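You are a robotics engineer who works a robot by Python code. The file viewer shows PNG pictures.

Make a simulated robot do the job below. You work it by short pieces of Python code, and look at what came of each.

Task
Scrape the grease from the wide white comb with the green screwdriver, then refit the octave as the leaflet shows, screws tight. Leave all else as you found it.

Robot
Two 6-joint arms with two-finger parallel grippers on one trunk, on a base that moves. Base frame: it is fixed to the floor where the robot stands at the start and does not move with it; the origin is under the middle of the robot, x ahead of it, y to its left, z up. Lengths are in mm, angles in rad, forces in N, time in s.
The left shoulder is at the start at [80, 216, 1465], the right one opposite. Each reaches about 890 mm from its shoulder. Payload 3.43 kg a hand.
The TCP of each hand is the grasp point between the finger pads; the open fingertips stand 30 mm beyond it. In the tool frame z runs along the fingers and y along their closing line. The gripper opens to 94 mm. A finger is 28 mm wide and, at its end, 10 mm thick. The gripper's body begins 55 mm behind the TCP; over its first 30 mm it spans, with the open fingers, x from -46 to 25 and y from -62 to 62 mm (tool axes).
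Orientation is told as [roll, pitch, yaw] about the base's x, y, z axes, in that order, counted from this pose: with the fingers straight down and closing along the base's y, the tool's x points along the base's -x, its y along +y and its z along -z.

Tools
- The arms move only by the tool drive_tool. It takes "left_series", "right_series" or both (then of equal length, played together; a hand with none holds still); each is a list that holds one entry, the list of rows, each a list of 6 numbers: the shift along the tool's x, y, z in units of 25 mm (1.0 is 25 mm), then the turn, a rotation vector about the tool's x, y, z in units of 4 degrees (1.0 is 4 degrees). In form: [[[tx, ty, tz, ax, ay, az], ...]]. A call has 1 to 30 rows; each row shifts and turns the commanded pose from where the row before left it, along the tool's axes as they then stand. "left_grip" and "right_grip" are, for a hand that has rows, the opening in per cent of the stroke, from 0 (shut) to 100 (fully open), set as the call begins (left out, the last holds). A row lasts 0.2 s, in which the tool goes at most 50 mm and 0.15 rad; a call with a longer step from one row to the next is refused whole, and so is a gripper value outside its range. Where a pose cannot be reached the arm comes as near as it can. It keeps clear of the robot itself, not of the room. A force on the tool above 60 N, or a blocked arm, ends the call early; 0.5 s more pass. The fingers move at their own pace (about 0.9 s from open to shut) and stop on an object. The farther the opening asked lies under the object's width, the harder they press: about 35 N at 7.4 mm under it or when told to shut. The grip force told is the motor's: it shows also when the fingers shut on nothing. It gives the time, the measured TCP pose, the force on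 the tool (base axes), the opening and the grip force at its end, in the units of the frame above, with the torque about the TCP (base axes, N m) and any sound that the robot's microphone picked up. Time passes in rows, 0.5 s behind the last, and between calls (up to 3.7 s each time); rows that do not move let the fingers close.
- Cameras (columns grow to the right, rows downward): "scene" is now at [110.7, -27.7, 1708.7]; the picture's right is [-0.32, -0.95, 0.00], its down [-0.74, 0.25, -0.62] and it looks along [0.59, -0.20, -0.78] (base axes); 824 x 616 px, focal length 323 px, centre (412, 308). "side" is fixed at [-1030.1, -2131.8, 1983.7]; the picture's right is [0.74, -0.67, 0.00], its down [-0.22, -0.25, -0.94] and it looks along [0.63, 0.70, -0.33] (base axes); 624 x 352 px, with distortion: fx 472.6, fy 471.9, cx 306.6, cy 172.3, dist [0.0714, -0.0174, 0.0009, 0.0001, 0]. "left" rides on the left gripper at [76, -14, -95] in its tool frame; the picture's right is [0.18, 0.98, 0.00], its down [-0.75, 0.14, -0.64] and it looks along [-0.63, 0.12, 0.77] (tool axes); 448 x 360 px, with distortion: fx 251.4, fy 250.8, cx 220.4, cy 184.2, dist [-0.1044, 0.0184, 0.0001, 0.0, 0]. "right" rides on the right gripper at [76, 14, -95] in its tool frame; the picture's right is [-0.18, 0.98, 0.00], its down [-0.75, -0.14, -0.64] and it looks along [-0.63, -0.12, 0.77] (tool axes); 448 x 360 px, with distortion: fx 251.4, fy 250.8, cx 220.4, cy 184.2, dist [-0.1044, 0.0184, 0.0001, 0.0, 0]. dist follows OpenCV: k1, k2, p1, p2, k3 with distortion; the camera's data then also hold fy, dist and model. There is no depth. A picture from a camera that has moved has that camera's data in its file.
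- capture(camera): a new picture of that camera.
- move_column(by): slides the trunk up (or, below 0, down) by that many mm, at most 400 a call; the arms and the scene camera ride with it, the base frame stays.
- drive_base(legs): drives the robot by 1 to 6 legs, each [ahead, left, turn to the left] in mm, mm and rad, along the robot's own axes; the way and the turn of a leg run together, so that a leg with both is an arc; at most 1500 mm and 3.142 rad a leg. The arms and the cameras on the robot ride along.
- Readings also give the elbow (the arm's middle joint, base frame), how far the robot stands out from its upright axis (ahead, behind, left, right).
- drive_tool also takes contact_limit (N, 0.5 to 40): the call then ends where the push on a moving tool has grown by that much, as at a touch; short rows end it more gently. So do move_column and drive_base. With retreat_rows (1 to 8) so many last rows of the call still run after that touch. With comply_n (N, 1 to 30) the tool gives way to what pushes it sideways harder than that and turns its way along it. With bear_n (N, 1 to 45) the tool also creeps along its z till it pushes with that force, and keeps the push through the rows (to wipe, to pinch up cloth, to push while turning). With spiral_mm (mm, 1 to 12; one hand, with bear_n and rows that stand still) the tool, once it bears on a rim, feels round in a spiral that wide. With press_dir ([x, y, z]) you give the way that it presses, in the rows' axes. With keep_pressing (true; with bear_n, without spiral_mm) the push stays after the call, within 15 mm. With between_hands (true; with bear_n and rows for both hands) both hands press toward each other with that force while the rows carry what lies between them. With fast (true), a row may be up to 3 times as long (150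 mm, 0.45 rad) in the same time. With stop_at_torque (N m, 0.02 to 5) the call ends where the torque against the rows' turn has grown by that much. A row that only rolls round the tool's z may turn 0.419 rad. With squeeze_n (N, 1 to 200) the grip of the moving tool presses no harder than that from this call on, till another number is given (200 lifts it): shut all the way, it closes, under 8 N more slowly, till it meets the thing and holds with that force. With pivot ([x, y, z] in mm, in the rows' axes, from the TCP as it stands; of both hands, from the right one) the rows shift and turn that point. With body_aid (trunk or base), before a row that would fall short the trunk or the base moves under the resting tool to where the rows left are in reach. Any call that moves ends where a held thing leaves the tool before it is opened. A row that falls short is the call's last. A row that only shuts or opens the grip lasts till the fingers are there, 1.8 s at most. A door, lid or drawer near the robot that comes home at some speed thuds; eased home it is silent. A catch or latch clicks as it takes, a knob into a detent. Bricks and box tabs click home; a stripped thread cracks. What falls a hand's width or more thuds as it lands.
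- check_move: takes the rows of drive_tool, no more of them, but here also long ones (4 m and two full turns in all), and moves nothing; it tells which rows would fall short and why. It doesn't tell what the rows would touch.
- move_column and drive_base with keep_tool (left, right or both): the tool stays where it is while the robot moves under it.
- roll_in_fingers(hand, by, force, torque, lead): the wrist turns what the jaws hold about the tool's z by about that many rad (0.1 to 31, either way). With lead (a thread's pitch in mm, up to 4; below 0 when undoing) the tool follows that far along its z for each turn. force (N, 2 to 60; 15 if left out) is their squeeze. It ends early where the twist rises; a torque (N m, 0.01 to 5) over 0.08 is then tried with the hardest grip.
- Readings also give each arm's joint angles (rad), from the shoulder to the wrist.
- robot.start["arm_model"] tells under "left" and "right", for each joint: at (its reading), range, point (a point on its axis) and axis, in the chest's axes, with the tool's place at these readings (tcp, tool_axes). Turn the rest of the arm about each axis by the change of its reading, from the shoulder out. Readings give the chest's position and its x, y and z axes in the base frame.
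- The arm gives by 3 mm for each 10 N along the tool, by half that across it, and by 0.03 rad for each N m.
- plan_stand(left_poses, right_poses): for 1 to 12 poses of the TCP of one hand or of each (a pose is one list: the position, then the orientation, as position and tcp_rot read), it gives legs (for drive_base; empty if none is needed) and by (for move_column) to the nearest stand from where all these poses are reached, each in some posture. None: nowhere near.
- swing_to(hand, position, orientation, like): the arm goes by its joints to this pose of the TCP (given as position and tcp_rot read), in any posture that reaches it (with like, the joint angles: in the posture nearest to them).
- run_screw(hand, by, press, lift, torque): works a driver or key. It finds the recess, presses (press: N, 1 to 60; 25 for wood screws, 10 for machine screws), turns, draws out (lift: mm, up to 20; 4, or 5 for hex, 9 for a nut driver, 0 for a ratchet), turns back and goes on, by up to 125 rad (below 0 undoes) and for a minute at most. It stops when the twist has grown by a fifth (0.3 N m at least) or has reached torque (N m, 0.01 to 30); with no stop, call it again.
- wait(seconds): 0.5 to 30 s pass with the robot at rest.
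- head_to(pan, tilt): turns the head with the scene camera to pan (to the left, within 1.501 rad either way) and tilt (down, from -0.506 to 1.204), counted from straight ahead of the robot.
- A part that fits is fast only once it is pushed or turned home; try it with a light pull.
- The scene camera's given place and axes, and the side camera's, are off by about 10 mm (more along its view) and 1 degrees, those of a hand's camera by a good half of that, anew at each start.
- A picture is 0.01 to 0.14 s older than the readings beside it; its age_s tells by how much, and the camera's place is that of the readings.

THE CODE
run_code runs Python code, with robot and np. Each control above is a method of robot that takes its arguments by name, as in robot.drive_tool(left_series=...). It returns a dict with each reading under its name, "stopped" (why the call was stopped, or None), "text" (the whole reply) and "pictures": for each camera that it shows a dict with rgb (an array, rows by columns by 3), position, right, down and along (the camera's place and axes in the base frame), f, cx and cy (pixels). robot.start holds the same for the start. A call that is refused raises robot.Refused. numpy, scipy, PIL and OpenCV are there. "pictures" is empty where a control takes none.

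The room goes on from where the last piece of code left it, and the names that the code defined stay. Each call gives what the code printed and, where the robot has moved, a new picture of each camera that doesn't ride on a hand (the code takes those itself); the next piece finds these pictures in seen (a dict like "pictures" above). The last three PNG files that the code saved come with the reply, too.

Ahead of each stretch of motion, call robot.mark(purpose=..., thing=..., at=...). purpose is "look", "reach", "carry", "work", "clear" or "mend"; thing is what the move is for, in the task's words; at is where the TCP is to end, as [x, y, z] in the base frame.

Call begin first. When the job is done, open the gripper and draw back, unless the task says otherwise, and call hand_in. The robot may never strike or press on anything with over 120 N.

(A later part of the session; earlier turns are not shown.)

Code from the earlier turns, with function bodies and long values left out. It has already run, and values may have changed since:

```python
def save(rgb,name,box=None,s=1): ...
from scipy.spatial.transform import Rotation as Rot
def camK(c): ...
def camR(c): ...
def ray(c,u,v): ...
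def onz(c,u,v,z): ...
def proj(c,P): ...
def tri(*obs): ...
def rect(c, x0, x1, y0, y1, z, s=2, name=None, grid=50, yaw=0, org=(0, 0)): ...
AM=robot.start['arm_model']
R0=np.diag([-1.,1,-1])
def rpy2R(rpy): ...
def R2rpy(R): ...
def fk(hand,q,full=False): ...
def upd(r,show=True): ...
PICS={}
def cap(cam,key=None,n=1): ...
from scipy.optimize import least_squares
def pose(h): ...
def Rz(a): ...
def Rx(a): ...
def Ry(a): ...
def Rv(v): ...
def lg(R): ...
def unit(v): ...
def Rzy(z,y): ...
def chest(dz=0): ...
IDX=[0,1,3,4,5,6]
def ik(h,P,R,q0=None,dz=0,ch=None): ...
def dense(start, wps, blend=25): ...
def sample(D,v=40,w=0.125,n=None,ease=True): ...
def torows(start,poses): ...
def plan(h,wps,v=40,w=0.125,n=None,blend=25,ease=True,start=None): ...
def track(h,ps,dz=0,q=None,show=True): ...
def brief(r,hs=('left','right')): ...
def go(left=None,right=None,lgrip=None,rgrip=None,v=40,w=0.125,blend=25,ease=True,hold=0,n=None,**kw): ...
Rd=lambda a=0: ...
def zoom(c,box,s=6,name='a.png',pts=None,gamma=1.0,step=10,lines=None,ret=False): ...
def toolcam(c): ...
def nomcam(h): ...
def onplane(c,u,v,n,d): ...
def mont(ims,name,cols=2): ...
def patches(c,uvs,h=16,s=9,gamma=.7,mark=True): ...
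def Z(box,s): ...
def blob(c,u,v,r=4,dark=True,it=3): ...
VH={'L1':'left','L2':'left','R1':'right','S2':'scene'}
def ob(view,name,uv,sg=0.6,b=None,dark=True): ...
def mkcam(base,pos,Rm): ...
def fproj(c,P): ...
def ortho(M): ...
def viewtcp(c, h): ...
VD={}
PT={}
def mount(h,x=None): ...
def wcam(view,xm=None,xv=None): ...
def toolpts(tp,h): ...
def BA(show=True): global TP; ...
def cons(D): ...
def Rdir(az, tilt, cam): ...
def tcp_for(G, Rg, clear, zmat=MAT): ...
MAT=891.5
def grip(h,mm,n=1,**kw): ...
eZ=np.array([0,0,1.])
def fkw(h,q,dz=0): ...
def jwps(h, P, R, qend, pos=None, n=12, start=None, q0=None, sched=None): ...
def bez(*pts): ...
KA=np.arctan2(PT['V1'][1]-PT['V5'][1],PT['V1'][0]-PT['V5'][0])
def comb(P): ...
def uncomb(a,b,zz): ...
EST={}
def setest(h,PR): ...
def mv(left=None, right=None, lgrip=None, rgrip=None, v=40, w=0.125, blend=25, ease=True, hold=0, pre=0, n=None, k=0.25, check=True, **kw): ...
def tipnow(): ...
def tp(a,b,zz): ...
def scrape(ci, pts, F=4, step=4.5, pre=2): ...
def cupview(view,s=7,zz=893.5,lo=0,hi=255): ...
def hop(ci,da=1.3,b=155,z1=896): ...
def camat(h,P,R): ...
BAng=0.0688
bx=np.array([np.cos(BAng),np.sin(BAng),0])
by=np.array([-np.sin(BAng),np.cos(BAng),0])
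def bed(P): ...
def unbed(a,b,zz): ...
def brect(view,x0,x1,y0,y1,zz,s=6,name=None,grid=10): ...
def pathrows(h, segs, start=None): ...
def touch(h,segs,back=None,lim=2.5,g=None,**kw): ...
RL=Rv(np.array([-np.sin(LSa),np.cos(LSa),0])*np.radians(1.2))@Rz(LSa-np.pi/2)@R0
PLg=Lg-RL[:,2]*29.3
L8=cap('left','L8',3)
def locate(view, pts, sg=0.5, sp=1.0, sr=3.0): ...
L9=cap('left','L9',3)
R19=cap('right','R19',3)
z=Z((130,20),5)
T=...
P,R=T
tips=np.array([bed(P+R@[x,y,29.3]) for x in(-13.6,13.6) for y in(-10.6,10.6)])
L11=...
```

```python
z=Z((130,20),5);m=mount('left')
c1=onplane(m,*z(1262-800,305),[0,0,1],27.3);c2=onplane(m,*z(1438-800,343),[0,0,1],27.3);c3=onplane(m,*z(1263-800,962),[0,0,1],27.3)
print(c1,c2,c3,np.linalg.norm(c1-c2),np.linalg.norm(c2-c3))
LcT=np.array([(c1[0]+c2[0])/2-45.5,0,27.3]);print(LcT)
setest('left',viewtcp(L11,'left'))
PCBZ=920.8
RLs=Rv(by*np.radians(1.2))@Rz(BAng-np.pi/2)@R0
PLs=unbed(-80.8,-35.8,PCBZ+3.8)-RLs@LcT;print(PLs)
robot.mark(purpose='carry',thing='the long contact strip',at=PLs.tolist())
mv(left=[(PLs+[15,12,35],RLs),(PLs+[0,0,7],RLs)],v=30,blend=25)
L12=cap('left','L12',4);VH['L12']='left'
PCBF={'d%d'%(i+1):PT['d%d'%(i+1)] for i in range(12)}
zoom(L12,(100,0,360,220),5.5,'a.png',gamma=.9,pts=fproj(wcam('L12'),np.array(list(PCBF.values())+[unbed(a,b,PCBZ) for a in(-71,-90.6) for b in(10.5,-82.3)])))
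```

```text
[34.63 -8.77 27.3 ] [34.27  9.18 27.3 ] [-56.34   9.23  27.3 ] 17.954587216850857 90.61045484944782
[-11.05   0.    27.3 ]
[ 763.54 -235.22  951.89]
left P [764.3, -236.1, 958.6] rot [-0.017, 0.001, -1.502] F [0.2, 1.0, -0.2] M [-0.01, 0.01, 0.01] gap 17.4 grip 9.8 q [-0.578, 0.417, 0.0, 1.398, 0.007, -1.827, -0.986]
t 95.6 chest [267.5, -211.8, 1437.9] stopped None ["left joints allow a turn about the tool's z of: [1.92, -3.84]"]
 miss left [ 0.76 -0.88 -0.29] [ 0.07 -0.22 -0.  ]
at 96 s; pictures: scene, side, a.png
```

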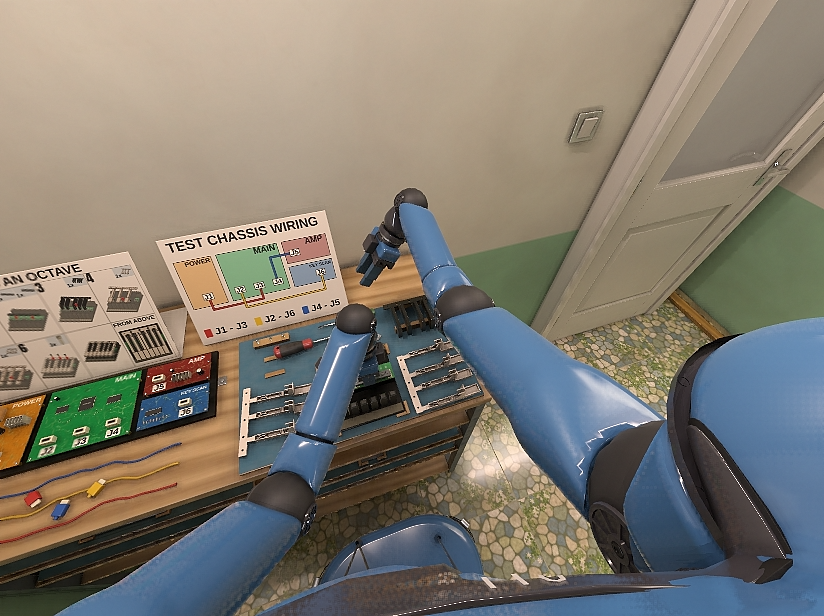

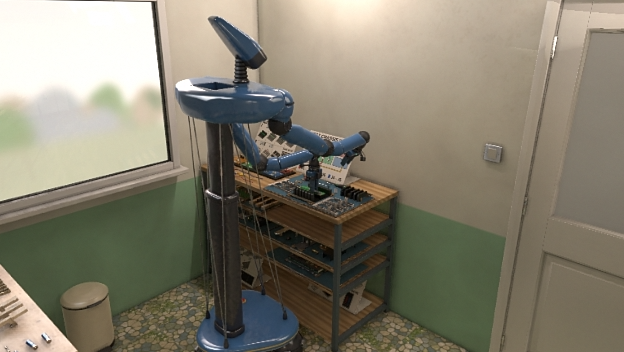

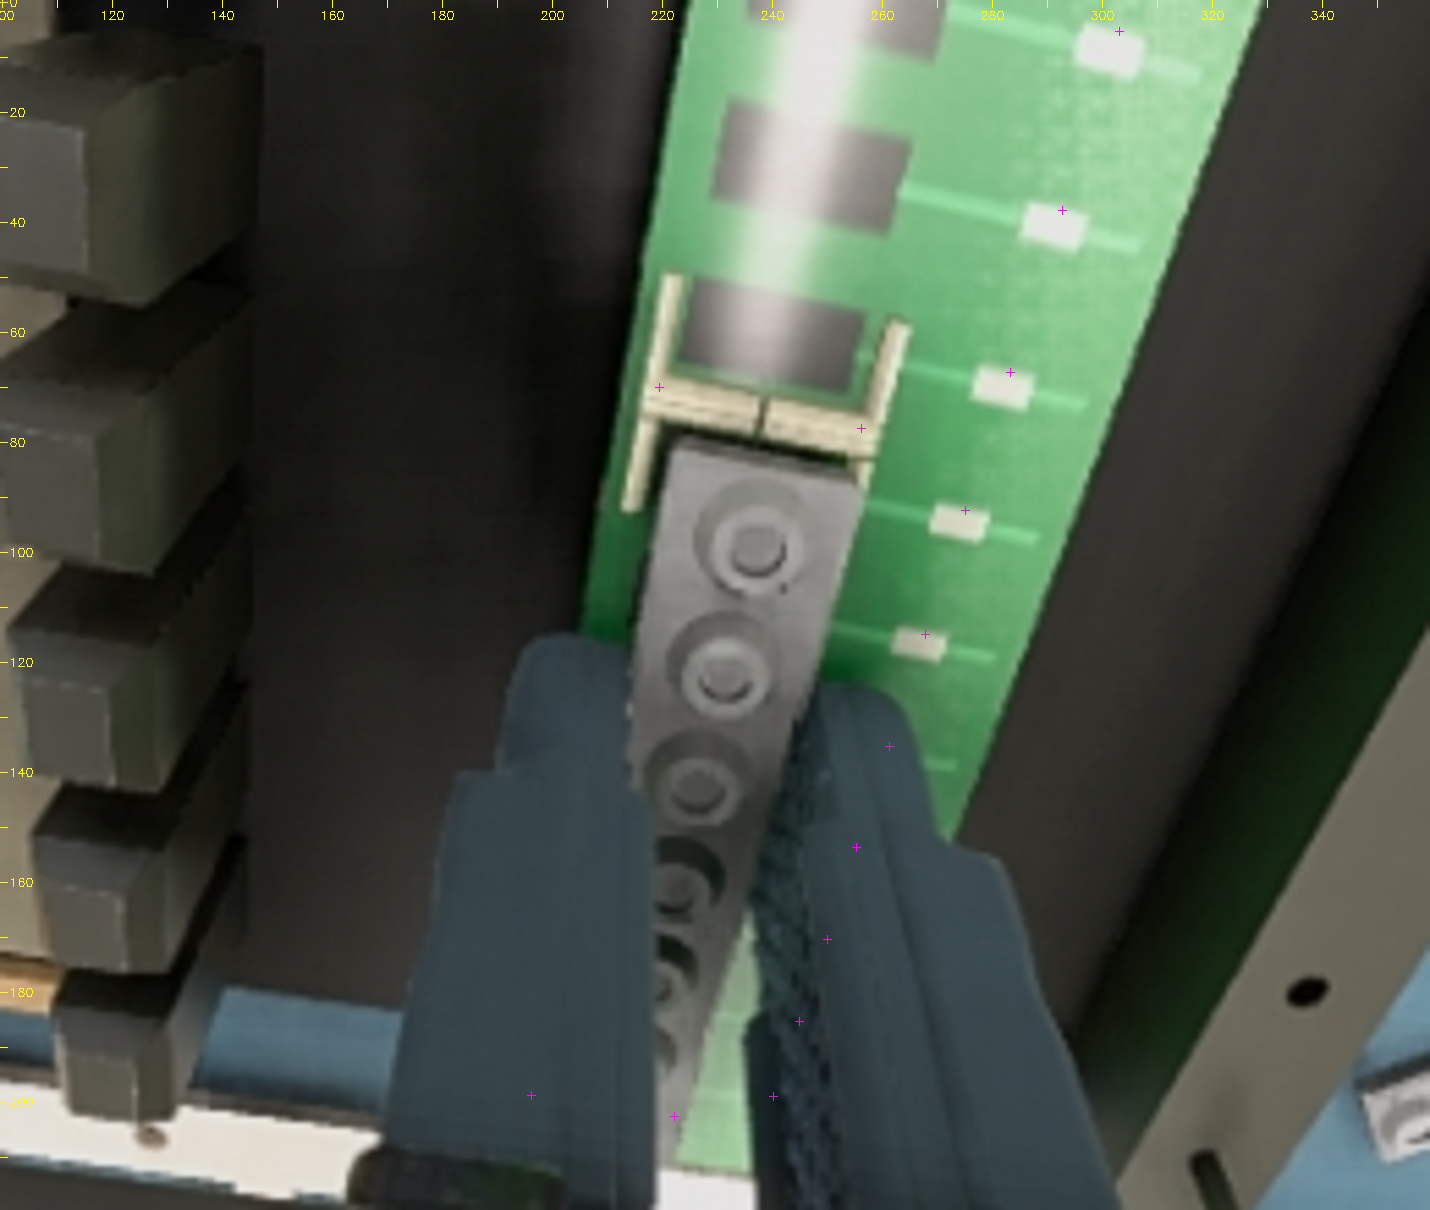

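```python
z=Z((100,0),5.5)
obsL=[(PT['d10'],z(1109,53)),(PT['d9'],z(1054,227)),(PT['d8'],z(1003,388)),(PT['d7'],z(958,523)),(PT['d6'],z(919,644)),(PT['H3'],blob(L12,*z(1306,992),6)),(unbed(0,-70,927.2),z(1203,1160))]
T=locate('L12',obsL);P,R=T;c=wcam('L12')
print('strip corners',[bed(P+R@x) for x in(c1,c2,c3)])
for nm,p in dict(left_arm_tip=(631,508),left_arm_top=(673,275),right_arm_top=(902,323),mid=(762,417),wallL=(652,398),wallR=(872,436)).items(): print(nm,bed(onz(c,*z(*p),PCBZ+3)))
for nm,p in dict(p1=(728,100),p2=(913,141),p3=(893,235),p4=(710,199)).items(): print(nm,bed(onz(c,*z(*p),PCBZ)))
brect('L12',-100,-55,-5,40,PCBZ+3,20,'a.png',grid=5);print(bed(c['position']))
```

```text
L12 dv [-0.13  1.6   0.75  0.67 -0.33 -0.76] res [[0.1, -0.3], [-0.1, 0.1], [-0.0, -0.2], [0.1, 0.0], [0.0, 0.2], [-0.1, 0.2], [-0.1, -0.0]]
strip corners [array([-88.78,   9.98, 931.48]), array([-70.84,   9.59, 931.2 ]), array([-70.96, -81.02, 931.01])]
left_arm_tip [-91.2    0.95 923.8 ]
left_arm_top [-91.24  22.53 923.8 ]
right_arm_top [-70.27  22.56 923.8 ]
mid [-80.73  11.85 923.8 ]
wallL [-91.1   11.61 923.8 ]
wallR [-70.19  12.17 923.8 ]
p1 [-89.25  36.76 920.8 ]
p2 [-72.96  36.84 920.8 ]
p3 [-72.58  29.12 920.8 ]
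p4 [-89.15  28.8  920.8 ]
[ -96.11   47.91 1056.42]
at 96 s; pictures: a.png
```

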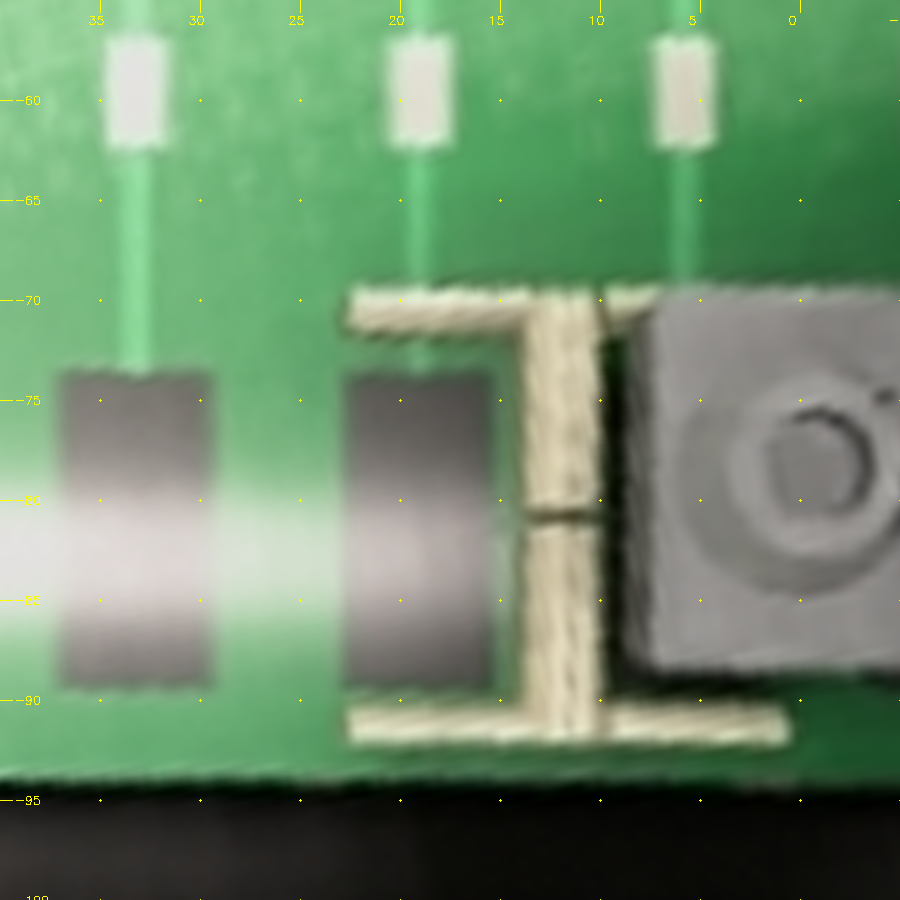

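```python
setest('left',T)
Pn=P+bx*(-1.05)+by*(-0.3)+[0,0,-3.2]
mv(left=[(Pn,R)],v=3,k=0)
L13=cap('left','L13',4);VH['L13']='left'
def refind(view,pts,r=7,dark=False,guess=None):
    c=wcam(view) if guess is None else guess;out=[]
    for W in pts:
        u,v=fproj(c,W)[0];out.append((W,blob(PICS[view],u,v,r,dark)))
    return out
def wblob(c,u,v,r=9):
    # centroid of the white part (high red channel) on the green board
    g=np.asarray(c['rgb']).astype(float)[:,:,0]
    for _ in range(3):
        V,U=np.mgrid[0:g.shape[0],0:g.shape[1]];m=np.hypot(U-u,V-v)<=r
        hi=np.percentile(g[m],95);lo=np.percentile(g[m],25);w=np.clip((g-lo)/(hi-lo)-0.45,0,0.3)*m
        u,v=(w*U).sum()/w.sum(),(w*V).sum()/w.sum()
    return u,v
def board_obs(view,names,T):
    c=camat(VH[view],*T);o=[]
    for n in names:
        u,v=fproj(c,PT[n])[0]
        o.append((PT[n],wblob(PICS[view],u,v) if n[0]=='d' else blob(PICS[view],u,v,7)))
    return o
T=locate('L13',board_obs('L13',['d10','d9','d8','d7','d6','H3'],(Pn,R)));P,R=T
print(P-Pn,'strip corners',[bed(P+R@x) for x in(c1,c2,c3)])
zoom(L13,(190,30,320,140),9,'a.png')
```

```text
left P [762.9, -236.3, 957.0] rot [-0.015, -0.001, -1.502] F [0.3, -0.1, -0.9] M [-0.04, 0.0, -0.02] gap 17.4 grip 9.7 q [-0.579, 0.414, 0.0, 1.395, 0.009, -1.822, -0.984]
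t 96.7 chest [267.3, -211.8, 1437.9] stopped None ["left joints allow a turn about the tool's z of: [1.92, -3.84]"]
 miss left [-0.18 -0.78  1.63] [-0.17 -0.06  0.11]
L13 dv [ 0.05  0.84  0.15  0.51  0.   -0.26] res [[0.1, -0.1], [0.0, 0.3], [0.2, -0.1], [-0.1, -0.1], [-0.3, 0.0], [0.1, -0.1]]
[-0.37 -0.22  1.08] strip corners [array([-90.18,   9.44, 929.28]), array([-72.23,   9.05, 929.02]), array([-72.36, -81.56, 929.01])]
at 97 s; pictures: scene, side, a.png
```

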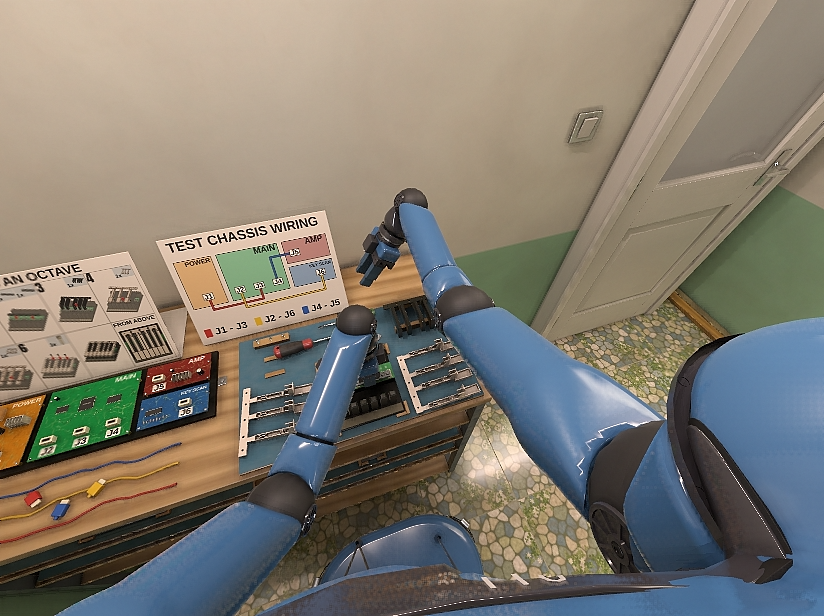

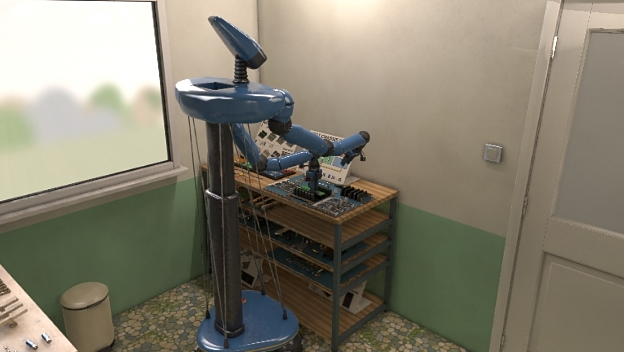

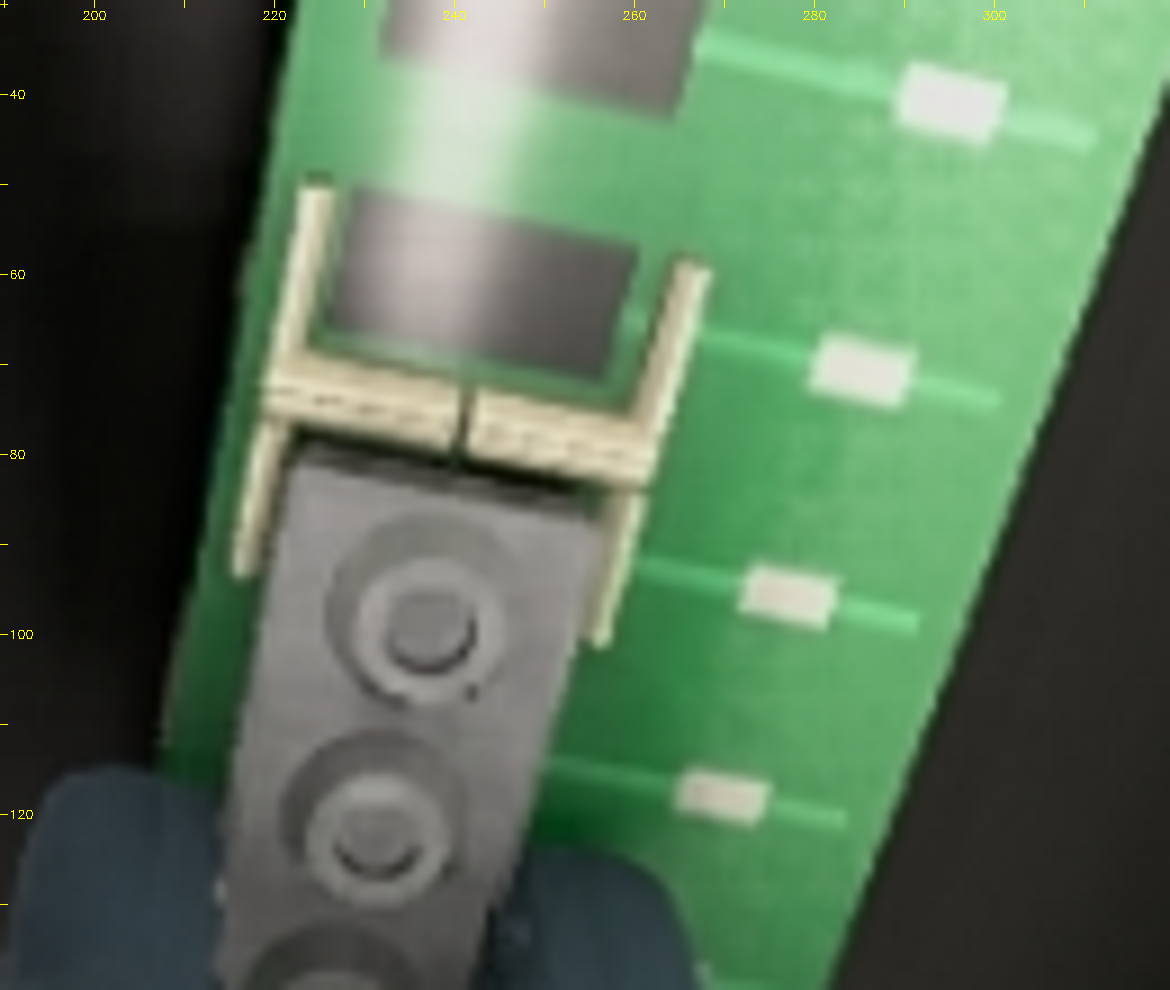

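```python
setest('left',T)
touch('left',[(P+bx*0.15+by*0.1+[0,0,-6.5],R,0.9)],lim=2.0)
L14=cap('left','L14',4);VH['L14']='left'
T=locate('L14',board_obs('L14',['d9','d8','d7','d6','H3'],(P+[0,0,-4.7],R)));P,R=T
print('strip corners',[bed(P+R@x) for x in(c1,c2,c3)])
zoom(L14,(180,30,320,220),6,'a.png')
```

```text
left P [763.2, -235.4, 954.1] rot [-0.015, -0.001, -1.502] F [0.6, 0.5, -0.9] M [0.0, 0.0, -0.02] gap 17.4 grip 9.4 q [-0.579, 0.414, 0.0, 1.391, 0.009, -1.815, -0.986]
t 98.1 chest [267.5, -211.8, 1437.8] stopped stopped in row 5 (left hand): the force on the tool changed by as much as was asked; the commanded pose now lies on the row's line, as far along as the tool got ["left joints allow a turn about the tool's z of: [1.92, -3.84]", 'heard: snap', "stopped in row 5 (left hand): the force on the tool changed by as much as was asked; the commanded pose now lies on the row's line, as far along as the tool got"]
 miss [0.34 0.23 4.15] [-0.07  0.03  0.11]
L14 dv [-0.08  0.33  0.03  0.08 -0.15 -0.19] res [[0.1, 0.2], [0.2, -0.2], [-0.1, -0.1], [-0.2, 0.0], [0.1, 0.0]]
strip corners [array([-89.78,   9.7 , 926.91]), array([-71.83,   9.31, 926.63]), array([-71.96, -81.3 , 926.6 ])]
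at 98 s; pictures: scene, side, a.png
```

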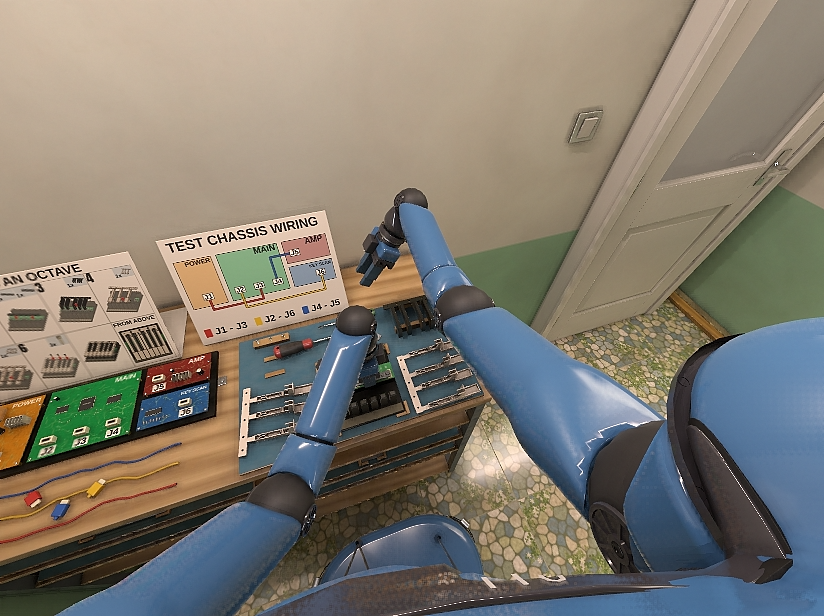

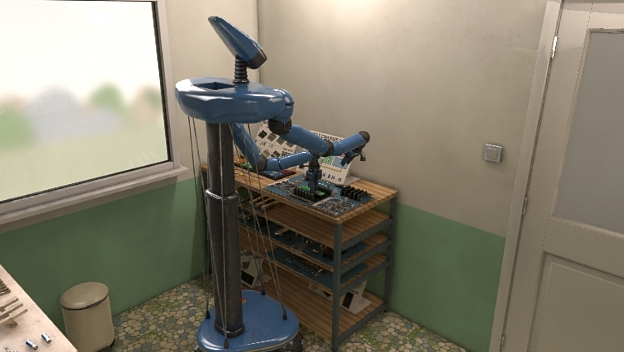

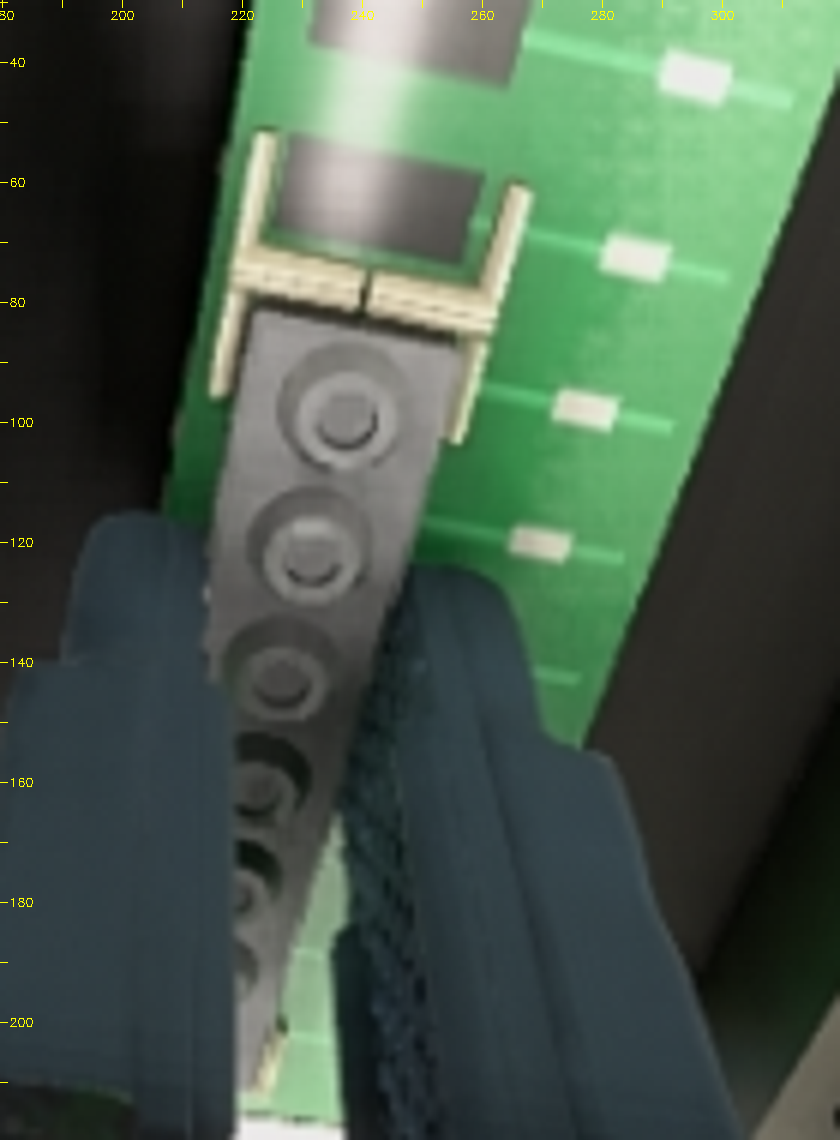

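```python
setest('left',T)
robot.mark(purpose='work',thing='the long contact strip',at=(P+[0,0,-2.5]).tolist())
touch('left',[(P+[0,0,-4],R,0.8)],lim=4.0)
L15=cap('left','L15',4);VH['L15']='left'
T=locate('L15',board_obs('L15',['d9','d8','d7','d6','H3'],(P+[0,0,-2],R)));P,R=T
print('strip corners',[bed(P+R@x) for x in(c1,c2,c3)])
mont([zoom(L14,(180,30,320,220),5,ret=True),zoom(L15,(180,30,320,220),5,ret=True)],'a.png')
```

```text
left P [763.2, -235.4, 954.1] rot [-0.015, -0.001, -1.502] F [0.8, 0.7, 0.5] M [-0.01, -0.01, 0.01] gap 17.4 grip 9.6 q [-0.579, 0.414, 0.0, 1.389, 0.009, -1.813, -0.986]
t 99.4 chest [268.1, -211.3, 1439.0] stopped stopped in row 4 (left hand): the force on the tool changed by as much as was asked; the commanded pose now lies on the row's line, as far along as the tool got ["left joints allow a turn about the tool's z of: [1.92, -3.84]", "stopped in row 4 (left hand): the force on the tool changed by as much as was asked; the commanded pose now lies on the row's line, as far along as the tool got"]
 miss [0.08 0.05 4.04] [-0.07 -0.03  0.11]
L15 dv [-0.07  0.36  0.02  0.08 -0.15 -0.18] res [[0.1, 0.2], [0.1, -0.2], [-0.1, -0.1], [-0.2, 0.0], [0.1, 0.0]]
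strip corners [array([-89.76,   9.69, 926.87]), array([-71.81,   9.3 , 926.59]), array([-71.95, -81.31, 926.59])]
at 99 s; pictures: scene, side, a.png
```

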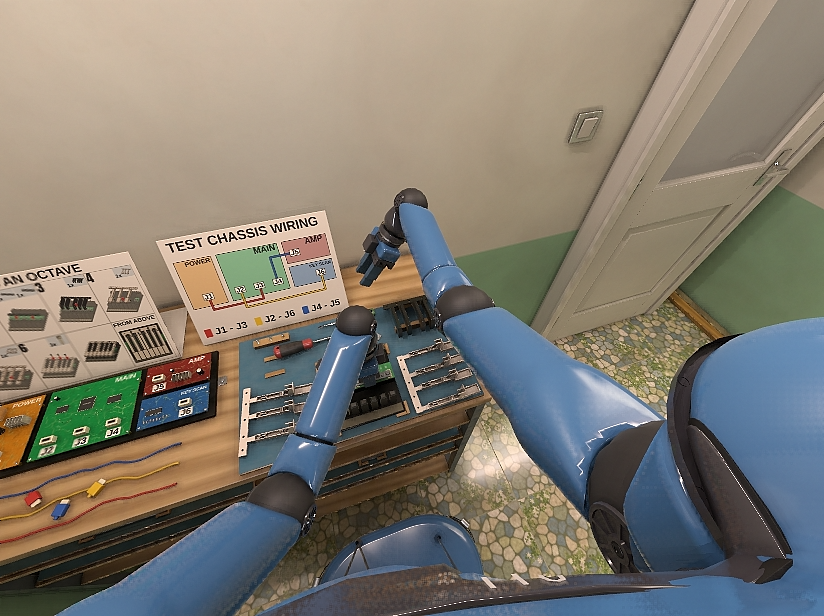

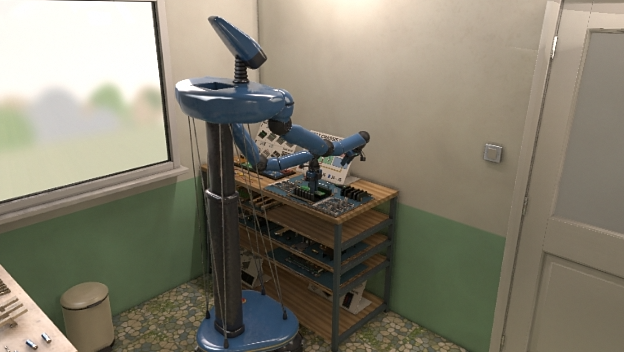

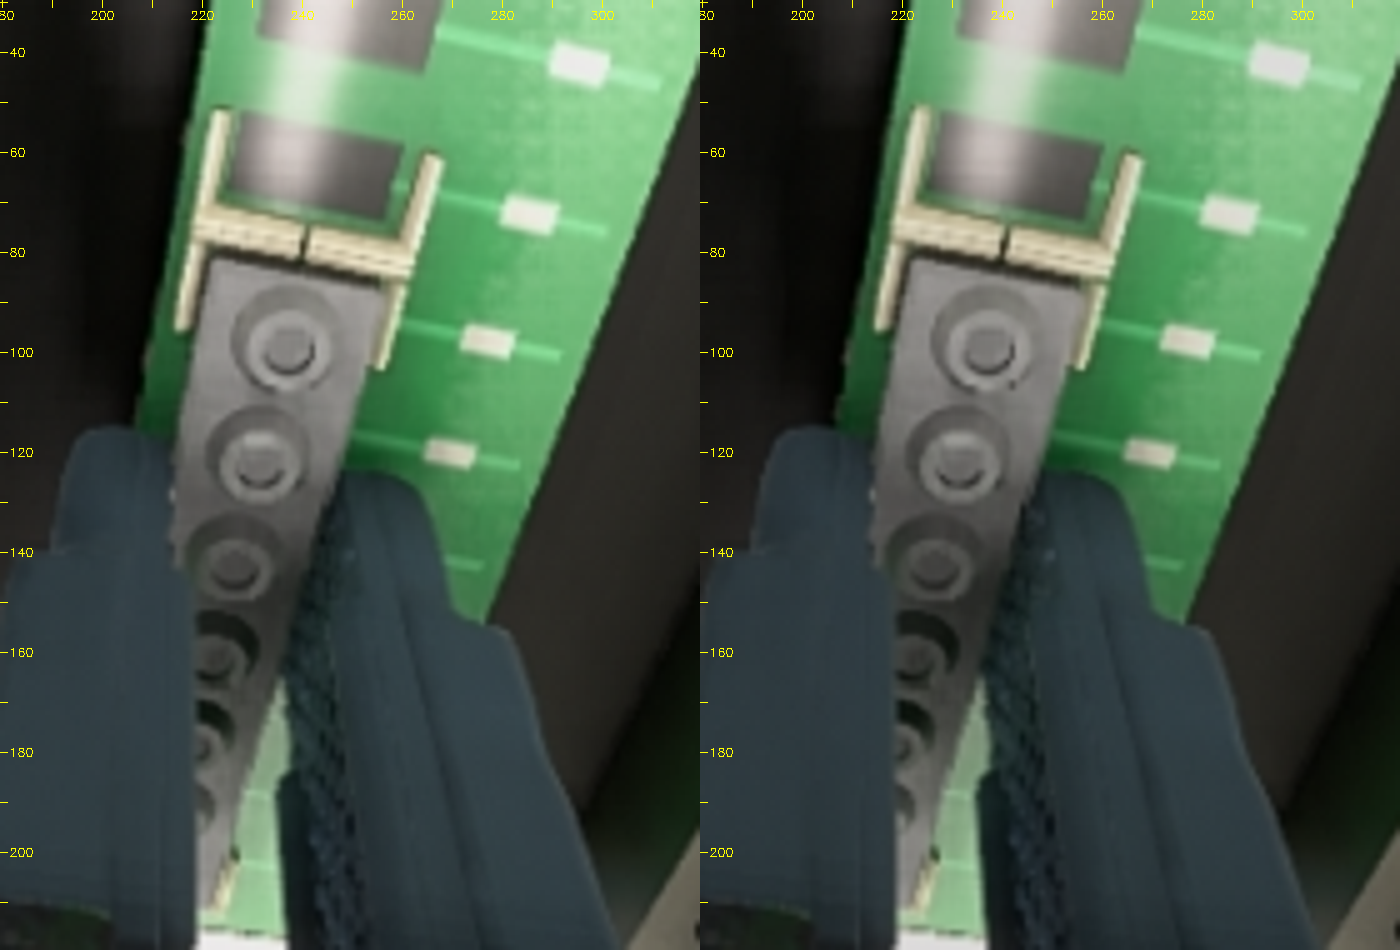

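```python
import time
from scipy.optimize import minimize
c=wcam('L12');z=Z((100,0),5.5)
# guide post top corners seen in two left views
print('post',[bed(onz(c,*z(124,896),zz)) for zz in(920,925,930,935)],[bed(onz(c,*z(32,888),zz)) for zz in(925,930)])
c4=wcam('S4');z4=Z((210,270),5.3);print([bed(onz(c4,*z4(900,561),zz)) for zz in(920,925,930,935)])
CF_END=np.array([by,-bx,eZ]).T
def gripT(u,k,n,side,t,cam):
    # tool pose in the comb frame; (u,k,n): fingertip middle. side=+1: from the key-top side. t>0: wrist toward the key fronts
    zt=np.array([0,-np.sin(t),-side*np.cos(t)]);xt=cam*np.array([0,np.cos(t),-side*np.sin(t)])
    Rt=np.array([xt,np.cross(zt,xt),zt]).T
    return np.array([u,k,n])-zt*29.3,Rt
def mul(A,B): return (A[0]+A[1]@B[0],A[1]@B[1])
def inv(A): return (-A[1].T@A[0],A[1].T)
KEYTOP=939.5
CEND=(unbed(0,0,KEYTOP),CF_END)
na=np.arctan2(PT['N1'][1]-PT['N5'][1],PT['N1'][0]-PT['N5'][0]);print('narrow angle',na,PT['N3'])
def updown(P,a): return (np.array([P[0],P[1],MAT]),np.array([[np.cos(a),np.sin(a),0],[np.sin(a),-np.cos(a),0],[0,0,-1]]).T)
CN=updown(PT['N3'],na);CW=updown(PT['V3'],KA)
def iks(h,P,R,dz=0,seeds=None):
    out=[]
    for s in (seeds or [(0,-1.5,0),(0,-1.5,2),(0,-1.5,-2),(1.3,-1.5,1.5),(1.3,-1.5,-1.5),(-1.3,-1.5,1.5),(-1.3,-1.5,-1.5)]):
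        q,e,m=ik(h,P,R,q0=[0,0.4,0,1.3,*s],dz=dz)
        if e<0.5 and not any(np.abs(q-o[0]).max()<0.05 for o in out): out.append((q,round(m,2)))
    return out
DZH=45
for nm,C,h,u in(('narrow',CN,'left',5.5),('wide',CW,'right',18.5)):
    for t in(0,25):
        for cam in(1,-1):
            T=mul(C,gripT(u,48,-2-13.6*np.sin(np.radians(t)),-1,np.radians(t),cam));print(nm,t,cam,T[0],iks(h,*T,dz=DZH))
for h,u in(('right',0),('left',23.4),('left',70),('right',-23.4)):
    T=mul(CEND,gripT(u,140,-2,1,np.radians(30),1));print('place',h,T[0],iks(h,*T,dz=DZH))
```

```text
post [array([-143.89,  -58.54,  920.  ]), array([-142.14,  -54.63,  925.  ]), array([-140.39,  -50.73,  930.  ]), array([-138.64,  -46.83,  935.  ])] [array([-153.13,  -55.49,  925.  ]), array([-150.96,  -51.55,  930.  ])]
[array([-130.65,  -48.15,  920.  ]), array([-133.18,  -47.81,  925.  ]), array([-135.7 ,  -47.46,  930.  ]), array([-138.23,  -47.11,  935.  ])]
narrow angle -0.006682530392131028 [742.96  68.84 900.03]
narrow 0 1 [748.14  20.8  922.8 ] [(array([-0.04,  0.16,  0.  ,  1.51, -0.  , -1.67,  1.54]), 0.33)]
narrow 0 -1 [748.14  20.8  922.8 ] [(array([-0.04,  0.16,  0.  ,  1.51, -0.  , -1.67, -1.61]), 0.33)]
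narrow 25 1 [748.06   8.42 925.8 ] [(array([-0.27,  0.19,  0.  ,  1.43, -0.43, -1.69,  1.74]), 0.31), (array([-0.27,  0.19,  0.  ,  1.43,  2.71,  1.69, -1.41]), 0.15)]
narrow 25 -1 [748.06   8.42 925.8 ] [(array([-0.27,  0.19,  0.  ,  1.43, -0.43, -1.69, -1.41]), 0.31), (array([-0.27,  0.19,  0.  ,  1.43,  2.71,  1.69,  1.74]), 0.15)]
wide 0 1 [ 763.18 -381.77  922.8 ] [(array([-0.03,  0.13,  0.  ,  1.55,  0.  , -1.68, -1.56]), 0.33)]
wide 0 -1 [ 763.18 -381.77  922.8 ] [(array([-0.03,  0.13,  0.  ,  1.55,  0.  , -1.68,  1.58]), 0.33)]
wide 25 1 [ 764.24 -394.11  925.8 ] [(array([ 0.21,  0.16,  0.  ,  1.46,  0.43, -1.71, -1.76]), 0.29), (array([ 0.21,  0.16,  0.  ,  1.46, -2.71,  1.71,  1.38]), 0.15)]
wide 25 -1 [ 764.24 -394.11  925.8 ] [(array([ 0.21,  0.16,  0.  ,  1.46,  0.43, -1.71,  1.38]), 0.29), (array([ 0.21,  0.16,  0.  ,  1.46, -2.71,  1.71, -1.76]), 0.15)]
place right [ 687.59 -215.64  962.87] [(array([-0.66, -0.16,  0.  ,  1.91, -0.32, -1.33,  0.67]), 0.66)]
place left [ 685.98 -192.3   962.87] [(array([-0.76, -0.08,  0.  ,  1.83, -0.36, -1.37,  0.77]), 0.64)]
place left [ 682.78 -145.81  962.87] [(array([-0.65, -0.17,  0.  ,  1.92, -0.32, -1.33,  0.66]), 0.65)]
place right [ 689.2  -238.99  962.87] [(array([-0.6 , -0.19,  0.  ,  1.94, -0.29, -1.31,  0.6 ]), 0.63)]
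at 99 s; pictures: none, as the robot has not moved
```

```python
# fast closed-form-ish IK via my model (spherical wrist)
def ikf(h,P,R,dz=0):
    c,A=chest(dz);Pc=A.T@(P-c);Rc=A.T@R;s=1 if h=='left' else -1
    W=Pc-Rc[:,2]*205.0-np.array([79.7,215.6*s,0.2])
    az=np.arctan2(W[1],W[0]);r=np.hypot(W[0],W[1]);d=np.linalg.norm(W)
    l1=np.hypot(37.05,362.4);l2=np.hypot(37.05,317.55);o1=np.arctan2(37.05,362.4);o2=np.arctan2(37.05,317.55)
    if d>=l1+l2-1 or d<200: return []
    th=np.arctan2(r,-W[2]);a1=np.arccos((l1*l1+d*d-l2*l2)/(2*l1*d));a2=np.arccos((l2*l2+d*d-l1*l1)/(2*l2*d))
    q2=th-a1-o1;fo=th+a2+o2;q4=fo-q2
    F=Rz(az)@Ry(-fo);M=F.T@Rc@R0.T   # = Rz(-q5) Ry(-q6) Rz(q7) up to signs
    out=[]
    for sg in(-1,1):
        b=sg*np.arccos(np.clip(M[2,2],-1,1));sb=np.sin(b)
        if abs(sb)<1e-6: continue
        al=np.arctan2(M[1,2]/sb,M[0,2]/sb);ga=np.arctan2(M[2,1]/sb,-M[2,0]/sb)
        out.append(np.array([az*s,q2,0,q4,al*s,-b,ga*s]))
    return out
T=mul(CN,gripT(5.5,48,-7.7,-1,np.radians(25),-1));print(ikf('left',*T,dz=DZH),iks('left',*T,dz=DZH))
T=mul(CW,gripT(5.5,48,-7.7,-1,np.radians(25),-1));print(ikf('right',*T,dz=DZH),iks('right',*T,dz=DZH))
```

```text
[array([-0.27,  0.19,  0.  ,  1.43,  2.71,  1.69,  1.74]), array([-0.27,  0.19,  0.  ,  1.43, -0.43, -1.69, -1.41])] [(array([-0.27,  0.19,  0.  ,  1.43, -0.43, -1.69, -1.41]), 0.31), (array([-0.27,  0.19,  0.  ,  1.43,  2.71,  1.69,  1.74]), 0.15)]
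[array([ 0.21,  0.13,  0.  ,  1.5 , -2.71,  1.72, -1.76]), array([ 0.21,  0.13,  0.  ,  1.5 ,  0.43, -1.72,  1.38])] [(array([ 0.22,  0.13,  0.  ,  1.5 ,  0.43, -1.72,  1.38]), 0.28)]
at 99 s; pictures: none, as the robot has not moved
```

```python
RG=np.array(AM['left']['range'])
def marg(q): return float(np.min(np.minimum(q-RG[:,0],RG[:,1]-q)[IDX]))
def near(h,T,q0,dz=0):
    s=[q for q in ikf(h,T[0],T[1],dz) if q[5]<0]
    return s[0] if s else None
WQ=np.array([2,2,0,1.5,1,1,0.6])
def hocost(x,hA,hB,GA,GB,qA0,qB0,qB1,dz,rep=False):
    C=(x[:3]*100,Rv(x[3:]));TA=mul(C,GA);TB=mul(C,GB)
    qa=near(hA,TA,qA0,dz);qb=near(hB,TB,qB1,dz)
    if qa is None or qb is None: return 1e3+np.linalg.norm(x[:3]*100-[750,-200,1100])
    J=np.linalg.norm(WQ*(qa-qA0))+np.linalg.norm(WQ*(qb-qB1))+0.5*np.linalg.norm(WQ*(qb-qB0))
    for q in(qa,qb): J+=30*max(0,0.2-marg(q))+10*max(0,0.5-abs(q[5]))
    pts=[C[0]+C[1]@[u,k,n] for u in(-82,82) for k,n in((-8,0),(163,0),(110,-38))]
    for T in(TA,TB): pts+=[T[0]+T[1]@p for p in([85,0,-105],[-46,60,-70],[-46,-60,-70],[0,0,-205])]
    zmin=min(p[2] for p in pts);J+=0.1*max(0,1005-zmin)
    J+=0.1*max(0,max(p[0] for p in pts)-960)
    if rep: return J,C,qa,qb,zmin
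    return J
rng=np.random.default_rng(0)
def hosearch(Cs,hA,hB,uA,uB,tA,cA,qB0,dz,tries=10,tB=30,kB=143):
    GA=gripT(uA,48,-2-13.6*abs(np.sin(np.radians(tA))),-1,np.radians(tA),cA);GB=gripT(uB,kB,-2,1,np.radians(tB),1)
    qA0=near(hA,mul(Cs,GA),None,dz);qB1=near(hB,mul(CEND,GB),None,dz);best=None
    if qA0 is None: return None
    st=[np.r_[7.5+rng.normal()*.5,-2+rng.normal(),11+rng.normal()*.5,Rot.random(random_state=rng.integers(1e6)).as_rotvec()] for i in range(250)]
    st.sort(key=lambda x:hocost(x,hA,hB,GA,GB,qA0,qB0,qB1,dz))
    for x0 in st[:tries]:
        s=minimize(hocost,x0,args=(hA,hB,GA,GB,qA0,qB0,qB1,dz),method='Nelder-Mead',options=dict(maxfev=700,xatol=1e-2,fatol=1e-2))
        if best is None or s.fun<best.fun: best=s
    return hocost(best.x,hA,hB,GA,GB,qA0,qB0,qB1,dz,True)+(qA0,qB1,GA,GB)
t0=time.time();HO={}
for tA,cA in((0,1),(0,-1),(25,1),(25,-1),(-25,-1)):
    o=hosearch(CN,'left','right',5.5,0,tA,cA,np.array([-0.5,0.2,0,1.5,0,-1.7,0.5]),DZH,3);HO[('n',tA,cA)]=o
    print('narrow',tA,cA,'J %.2f'%o[0],o[1][0],'k',o[1][1][:,1],'n',o[1][1][:,2],'qa',o[2],'qb',o[3],time.time()-t0)
```

```text
narrow 0 1 J 4.02 [ 799.22  -52.04 1073.44] k [-0.8  -0.03  0.6 ] n [ 0.18 -0.96  0.2 ] qa [ 0.34  0.21  0.    1.24  1.74 -1.81  0.58] qb [-0.5  -0.01  0.    2.18  0.66 -1.29  1.46] 0.31114864349365234
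narrow 0 -1 J 4.05 [ 820.66  -15.74 1122.73] k [-0.93 -0.1   0.36] n [ 0.23 -0.92  0.33] qa [ 0.39  0.24  0.    1.21  1.89 -1.81 -2.8 ] qb [-0.58  0.04  0.    2.17  0.57 -1.27  1.22] 0.5332639217376709
narrow 25 1 J 4.11 [ 852.75 -110.38 1072.98] k [-0.74  0.26  0.63] n [-0.22 -0.97  0.14] qa [ 0.21  0.36  0.    1.27  1.44 -1.74  0.72] qb [-0.56 -0.02  0.    2.17  0.29 -1.06  1.86] 0.8368587493896484
narrow 25 -1 J 4.11 [ 852.88 -109.35 1072.45] k [-0.73  0.25  0.64] n [-0.21 -0.97  0.13] qa [ 0.21  0.35  0.    1.28  1.43 -1.73 -2.4 ] qb [-0.55 -0.02  0.    2.17  0.32 -1.07  1.85] 1.0829291343688965
narrow -25 -1 J 4.19 [ 766.49  -39.14 1067.9 ] k [-0.6  -0.36  0.72] n [ 0.53 -0.85  0.01] qa [ 0.36  0.12  0.    1.26  1.86 -1.81 -2.52] qb [-0.26  0.12  0.    1.98  1.17 -1.64  1.27] 1.396669864654541
at 99 s; pictures: none, as the robot has not moved
```

```python
for tA,cA in((0,1),(0,-1),(25,1),(25,-1),(-25,-1)):
    o=hosearch(CN,'left','right',5.5,0,tA,cA,np.array([-0.5,0.2,0,1.5,0,-1.7,0.5]),DZH,14);HO[('n',tA,cA)]=o
    print('narrow',tA,cA,'J %.2f'%o[0],o[1][0],'k',o[1][1][:,1],'n',o[1][1][:,2],'qa',o[2],'qb',o[3],'qA0',o[5])
for tA,cA in((0,1),(0,-1),(25,1),(25,-1),(-25,-1)):
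    o=hosearch(CW,'right','left',18.5,23.4,tA,cA,np.array([0,0.2,0,1.5,0,-1.7,0.]),DZH,14);HO[('w',tA,cA)]=o
    if o: print('wide R->L',tA,cA,'J %.2f'%o[0],o[1][0],'k',o[1][1][:,1],'n',o[1][1][:,2],'qa',o[2],'qb',o[3],'qA0',o[5])
for tA,cA in((0,1),(-25,-1),(-25,1)):
    o=hosearch(CW,'left','right',18.5,23.4,tA,cA,np.array([-0.5,0.2,0,1.5,0,-1.7,0.5]),DZH,14);HO[('wl',tA,cA)]=o
    if o: print('wide L->R',tA,cA,'J %.2f'%o[0],o[1][0],'k',o[1][1][:,1],'n',o[1][1][:,2],'qa',o[2],'qb',o[3],'qA0',o[5])
```

```text
narrow 0 1 J 4.03 [ 804.75  -38.71 1083.44] k [-0.79 -0.04  0.62] n [ 0.2  -0.96  0.19] qa [ 0.37  0.22  0.    1.26  1.75 -1.81  0.63] qb [-0.5   0.05  0.    2.16  0.67 -1.33  1.49] qA0 [-0.04  0.16  0.    1.51 -0.   -1.67  1.54]
narrow 0 -1 J 4.02 [ 803.01  -36.38 1078.21] k [-0.83 -0.06  0.56] n [ 0.22 -0.95  0.22] qa [ 0.37  0.21  0.    1.23  1.77 -1.81 -2.62] qb [-0.52  0.01  0.    2.16  0.66 -1.28  1.39] qA0 [-0.04  0.16  0.    1.51 -0.   -1.67 -1.61]
narrow 25 1 J 4.11 [ 853.04 -110.35 1072.97] k [-0.74  0.25  0.62] n [-0.19 -0.97  0.16] qa [ 0.21  0.34  0.    1.28  1.46 -1.71  0.72] qb [-0.54 -0.02  0.    2.17  0.32 -1.09  1.81] qA0 [-0.27  0.19  0.    1.43 -0.43 -1.69  1.74]
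narrow 25 -1 J 4.11 [ 852.05 -109.65 1072.27] k [-0.73  0.25  0.64] n [-0.21 -0.97  0.13] qa [ 0.21  0.35  0.    1.28  1.43 -1.74 -2.4 ] qb [-0.55 -0.02  0.    2.17  0.31 -1.08  1.85] qA0 [-0.27  0.19  0.    1.43 -0.43 -1.69 -1.41]
narrow -25 -1 J 4.18 [ 778.43  -22.34 1085.95] k [-0.67 -0.44  0.6 ] n [ 0.57 -0.82  0.04] qa [ 0.39  0.14  0.    1.3   1.84 -1.81 -2.62] qb [-0.26  0.12  0.    1.95  1.2  -1.6   1.09] qA0 [ 0.2   0.21  0.    1.4   0.42 -1.72 -1.8 ]
wide R->L 0 1 J 4.52 [ 845.12 -335.29 1120.24] k [-0.95 -0.    0.31] n [0.13 0.91 0.4 ] qa [ 0.35  0.24  0.    1.07  1.95 -1.81  0.16] qb [-0.56 -0.01  0.    2.15  0.58 -1.25  1.09] qA0 [-0.03  0.13  0.    1.55 -0.   -1.68 -1.56]
wide R->L 0 -1 J 4.74 [ 840.23 -387.41 1286.11] k [-0.87  0.29 -0.4 ] n [-0.    0.81  0.58] qa [ 0.36  0.32  0.    1.26  2.22 -1.81  2.8 ] qb [-0.53  0.03  0.    2.17  0.67 -1.12  0.28] qA0 [-0.03  0.13  0.    1.55 -0.   -1.68  1.58]
wide R->L 25 1 J 3.80 [ 884.   -313.48 1114.17] k [-0.94 -0.24  0.24] n [-0.11  0.88  0.45] qa [ 0.34  0.22  0.    1.13  1.89 -1.6   0.22] qb [-0.69  0.02  0.    2.07  0.23 -1.08  1.32] qA0 [ 0.21  0.16  0.    1.46  0.43 -1.71 -1.76]
wide R->L 25 -1 J 4.61 [ 848.14 -301.36 1060.98] k [-0.59 -0.21  0.78] n [-0.14  0.98  0.17] qa [ 0.36  0.22  0.    1.44  1.4  -1.75 -2.18] qb [-0.56  0.11  0.    2.08  0.49 -1.29  1.87] qA0 [ 0.21  0.16  0.    1.46  0.43 -1.71  1.38]
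wide R->L -25 -1 J 5.43 [ 815.22 -338.84 1131.69] k [-0.84  0.53  0.1 ] n [0.51 0.71 0.48] qa [ 0.3   0.19  0.    1.08  2.02 -1.81  2.8 ] qb [-0.21  0.1   0.    1.93  1.09 -1.68  0.29] qA0 [-0.27  0.17  0.    1.45 -0.43 -1.72  1.78]
wide L->R 0 1 J 5.10 [ 872.05 -156.83 1083.73] k [-0.83  0.18  0.52] n [ 0.07 -0.91  0.42] qa [ 0.06  0.59  0.    0.51  1.94 -1.81  0.19] qb [-0.34  0.15  0.    2.17  0.52 -1.55  1.4 ] qA0 [-0.8   0.83  0.    0.4  -0.   -1.23  2.39]
wide L->R -25 -1 J 5.39 [ 804.59 -101.28 1075.16] k [-0.63 -0.16  0.76] n [ 0.43 -0.89  0.17] qa [ 0.17  0.31  0.    0.93  2.02 -1.81 -2.62] qb [-0.22  0.27  0.    2.01  1.01 -1.78  1.45] qA0 [-0.67  0.48  0.    0.99  0.36 -1.21 -0.96]
wide L->R -25 1 J 5.38 [ 805.53  -88.16 1083.45] k [-0.73 -0.25  0.63] n [ 0.5  -0.83  0.25] qa [ 0.19  0.27  0.    0.98  2.05 -1.81  0.33] qb [-0.24  0.22  0.    2.05  1.   -1.78  1.23] qA0 [-0.67  0.48  0.    0.99  0.36 -1.21  2.18]
at 99 s; pictures: none, as the robot has not moved
```

```python
Sc=(PT['sA']+PT['sB']+PT['sC']+PT['sD'])/4;sd=(PT['sA']+PT['sB']-PT['sC']-PT['sD'])/2;sa=np.arctan2(sd[1],sd[0]);print(Sc,np.linalg.norm(sd[:2]),np.degrees(sa))
RS_=Rz(sa)@R0
PSg=np.array([Sc[0],Sc[1],892.3+29.3])
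RN=Rz(na-np.pi/2)@R0
PNw=np.array([762,22,972.])
print(ikf('left',PNw,RN)[1],ikf('right',PSg,RS_)[1])
robot.mark(purpose='clear',thing='the long contact strip',at=PNw.tolist())
grip('left',25)
setest('right',viewtcp(cap('right'),'right'))
P,R=EST['left']
wl=[(P+[3,3,24],R),(P+[10,70,26],R),(PNw,RN)]
wr=[((950,-285,1010),Rdir(1.2,np.radians(15),-1)),(PSg+[0,0,22],RS_)]
n=12
rl,pl=plan('left',wl,n=n,blend=15,start=EST['left']);rr,pr=plan('right',wr,n=n,blend=40,start=EST['right'])
track('left',pl);track('right',pr);print(np.abs(np.array(rl)).max(0),np.abs(np.array(rr)).max(0))
for a,b in zip(pl,pr): print(a[0],b[0])
print(robot.check_move(left_series=[rl],right_series=[rr])['text'])
```

```text
[ 920.92 -264.65  896.33] 66.07048562251839 44.18614612308155
[-0.03  0.23  0.    1.71 -0.   -1.95 -1.61] [-0.21  0.73  0.    0.75 -0.   -1.48 -0.5 ]
left P [762.8, -235.2, 954.3] rot [-0.017, -0.001, -1.502] F [0.1, -0.5, 0.2] M [0.01, -0.02, -0.01] gap 25.2 grip 0.0 q [-0.579, 0.412, 0.0, 1.393, 0.009, -1.817, -0.986]
t 100.2 chest [268.5, -211.4, 1439.0] stopped None ['left_mean force: [-0.3, 0.09, 0.65]', 'right_mean force: [-0.32, -0.02, 0.09]', "left joints allow a turn about the tool's z of: [1.92, -3.84]"]
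left rows 12 ik err 0.0 margin 0.06 dq 0.07 q [-0.03  0.23  0.    1.72  0.   -1.95 -1.61]
right rows 12 ik err 0.0 margin 0.33 dq 0.10 q [-0.21  0.71  0.    0.86 -0.   -1.57 -0.5 ]
[1.03 0.18 0.56 0.03 0.   0.14] [0.26 0.27 0.52 0.47 0.86 1.19]
[ 764.89 -233.65  968.08] [ 982.97 -286.62 1074.42]
[ 768.12 -213.52  978.66] [ 976.44 -286.3  1061.66]
[ 770.8  -187.85  979.43] [ 969.91 -285.98 1048.9 ]
[ 772.57 -162.12  979.79] [ 963.38 -285.66 1036.14]
[ 771.41 -136.35  978.84] [ 956.86 -285.26 1023.36]
[ 769.88 -110.6   977.73] [ 950.53 -283.83 1010.44]
[768.35 -84.85 976.62] [ 944.53 -281.03  997.43]
[766.82 -59.11 975.5 ] [ 938.81 -277.17  984.46]
[765.29 -33.36 974.39] [ 933.14 -273.2   971.49]
[763.76  -7.61 973.28] [ 927.46 -269.22  958.52]
[762.54  12.99 972.39] [ 922.91 -266.04  948.14]
[762.  22. 972.] [ 920.92 -264.65  943.6 ]
every row is in reach
at 100 s; pictures: scene, side
```

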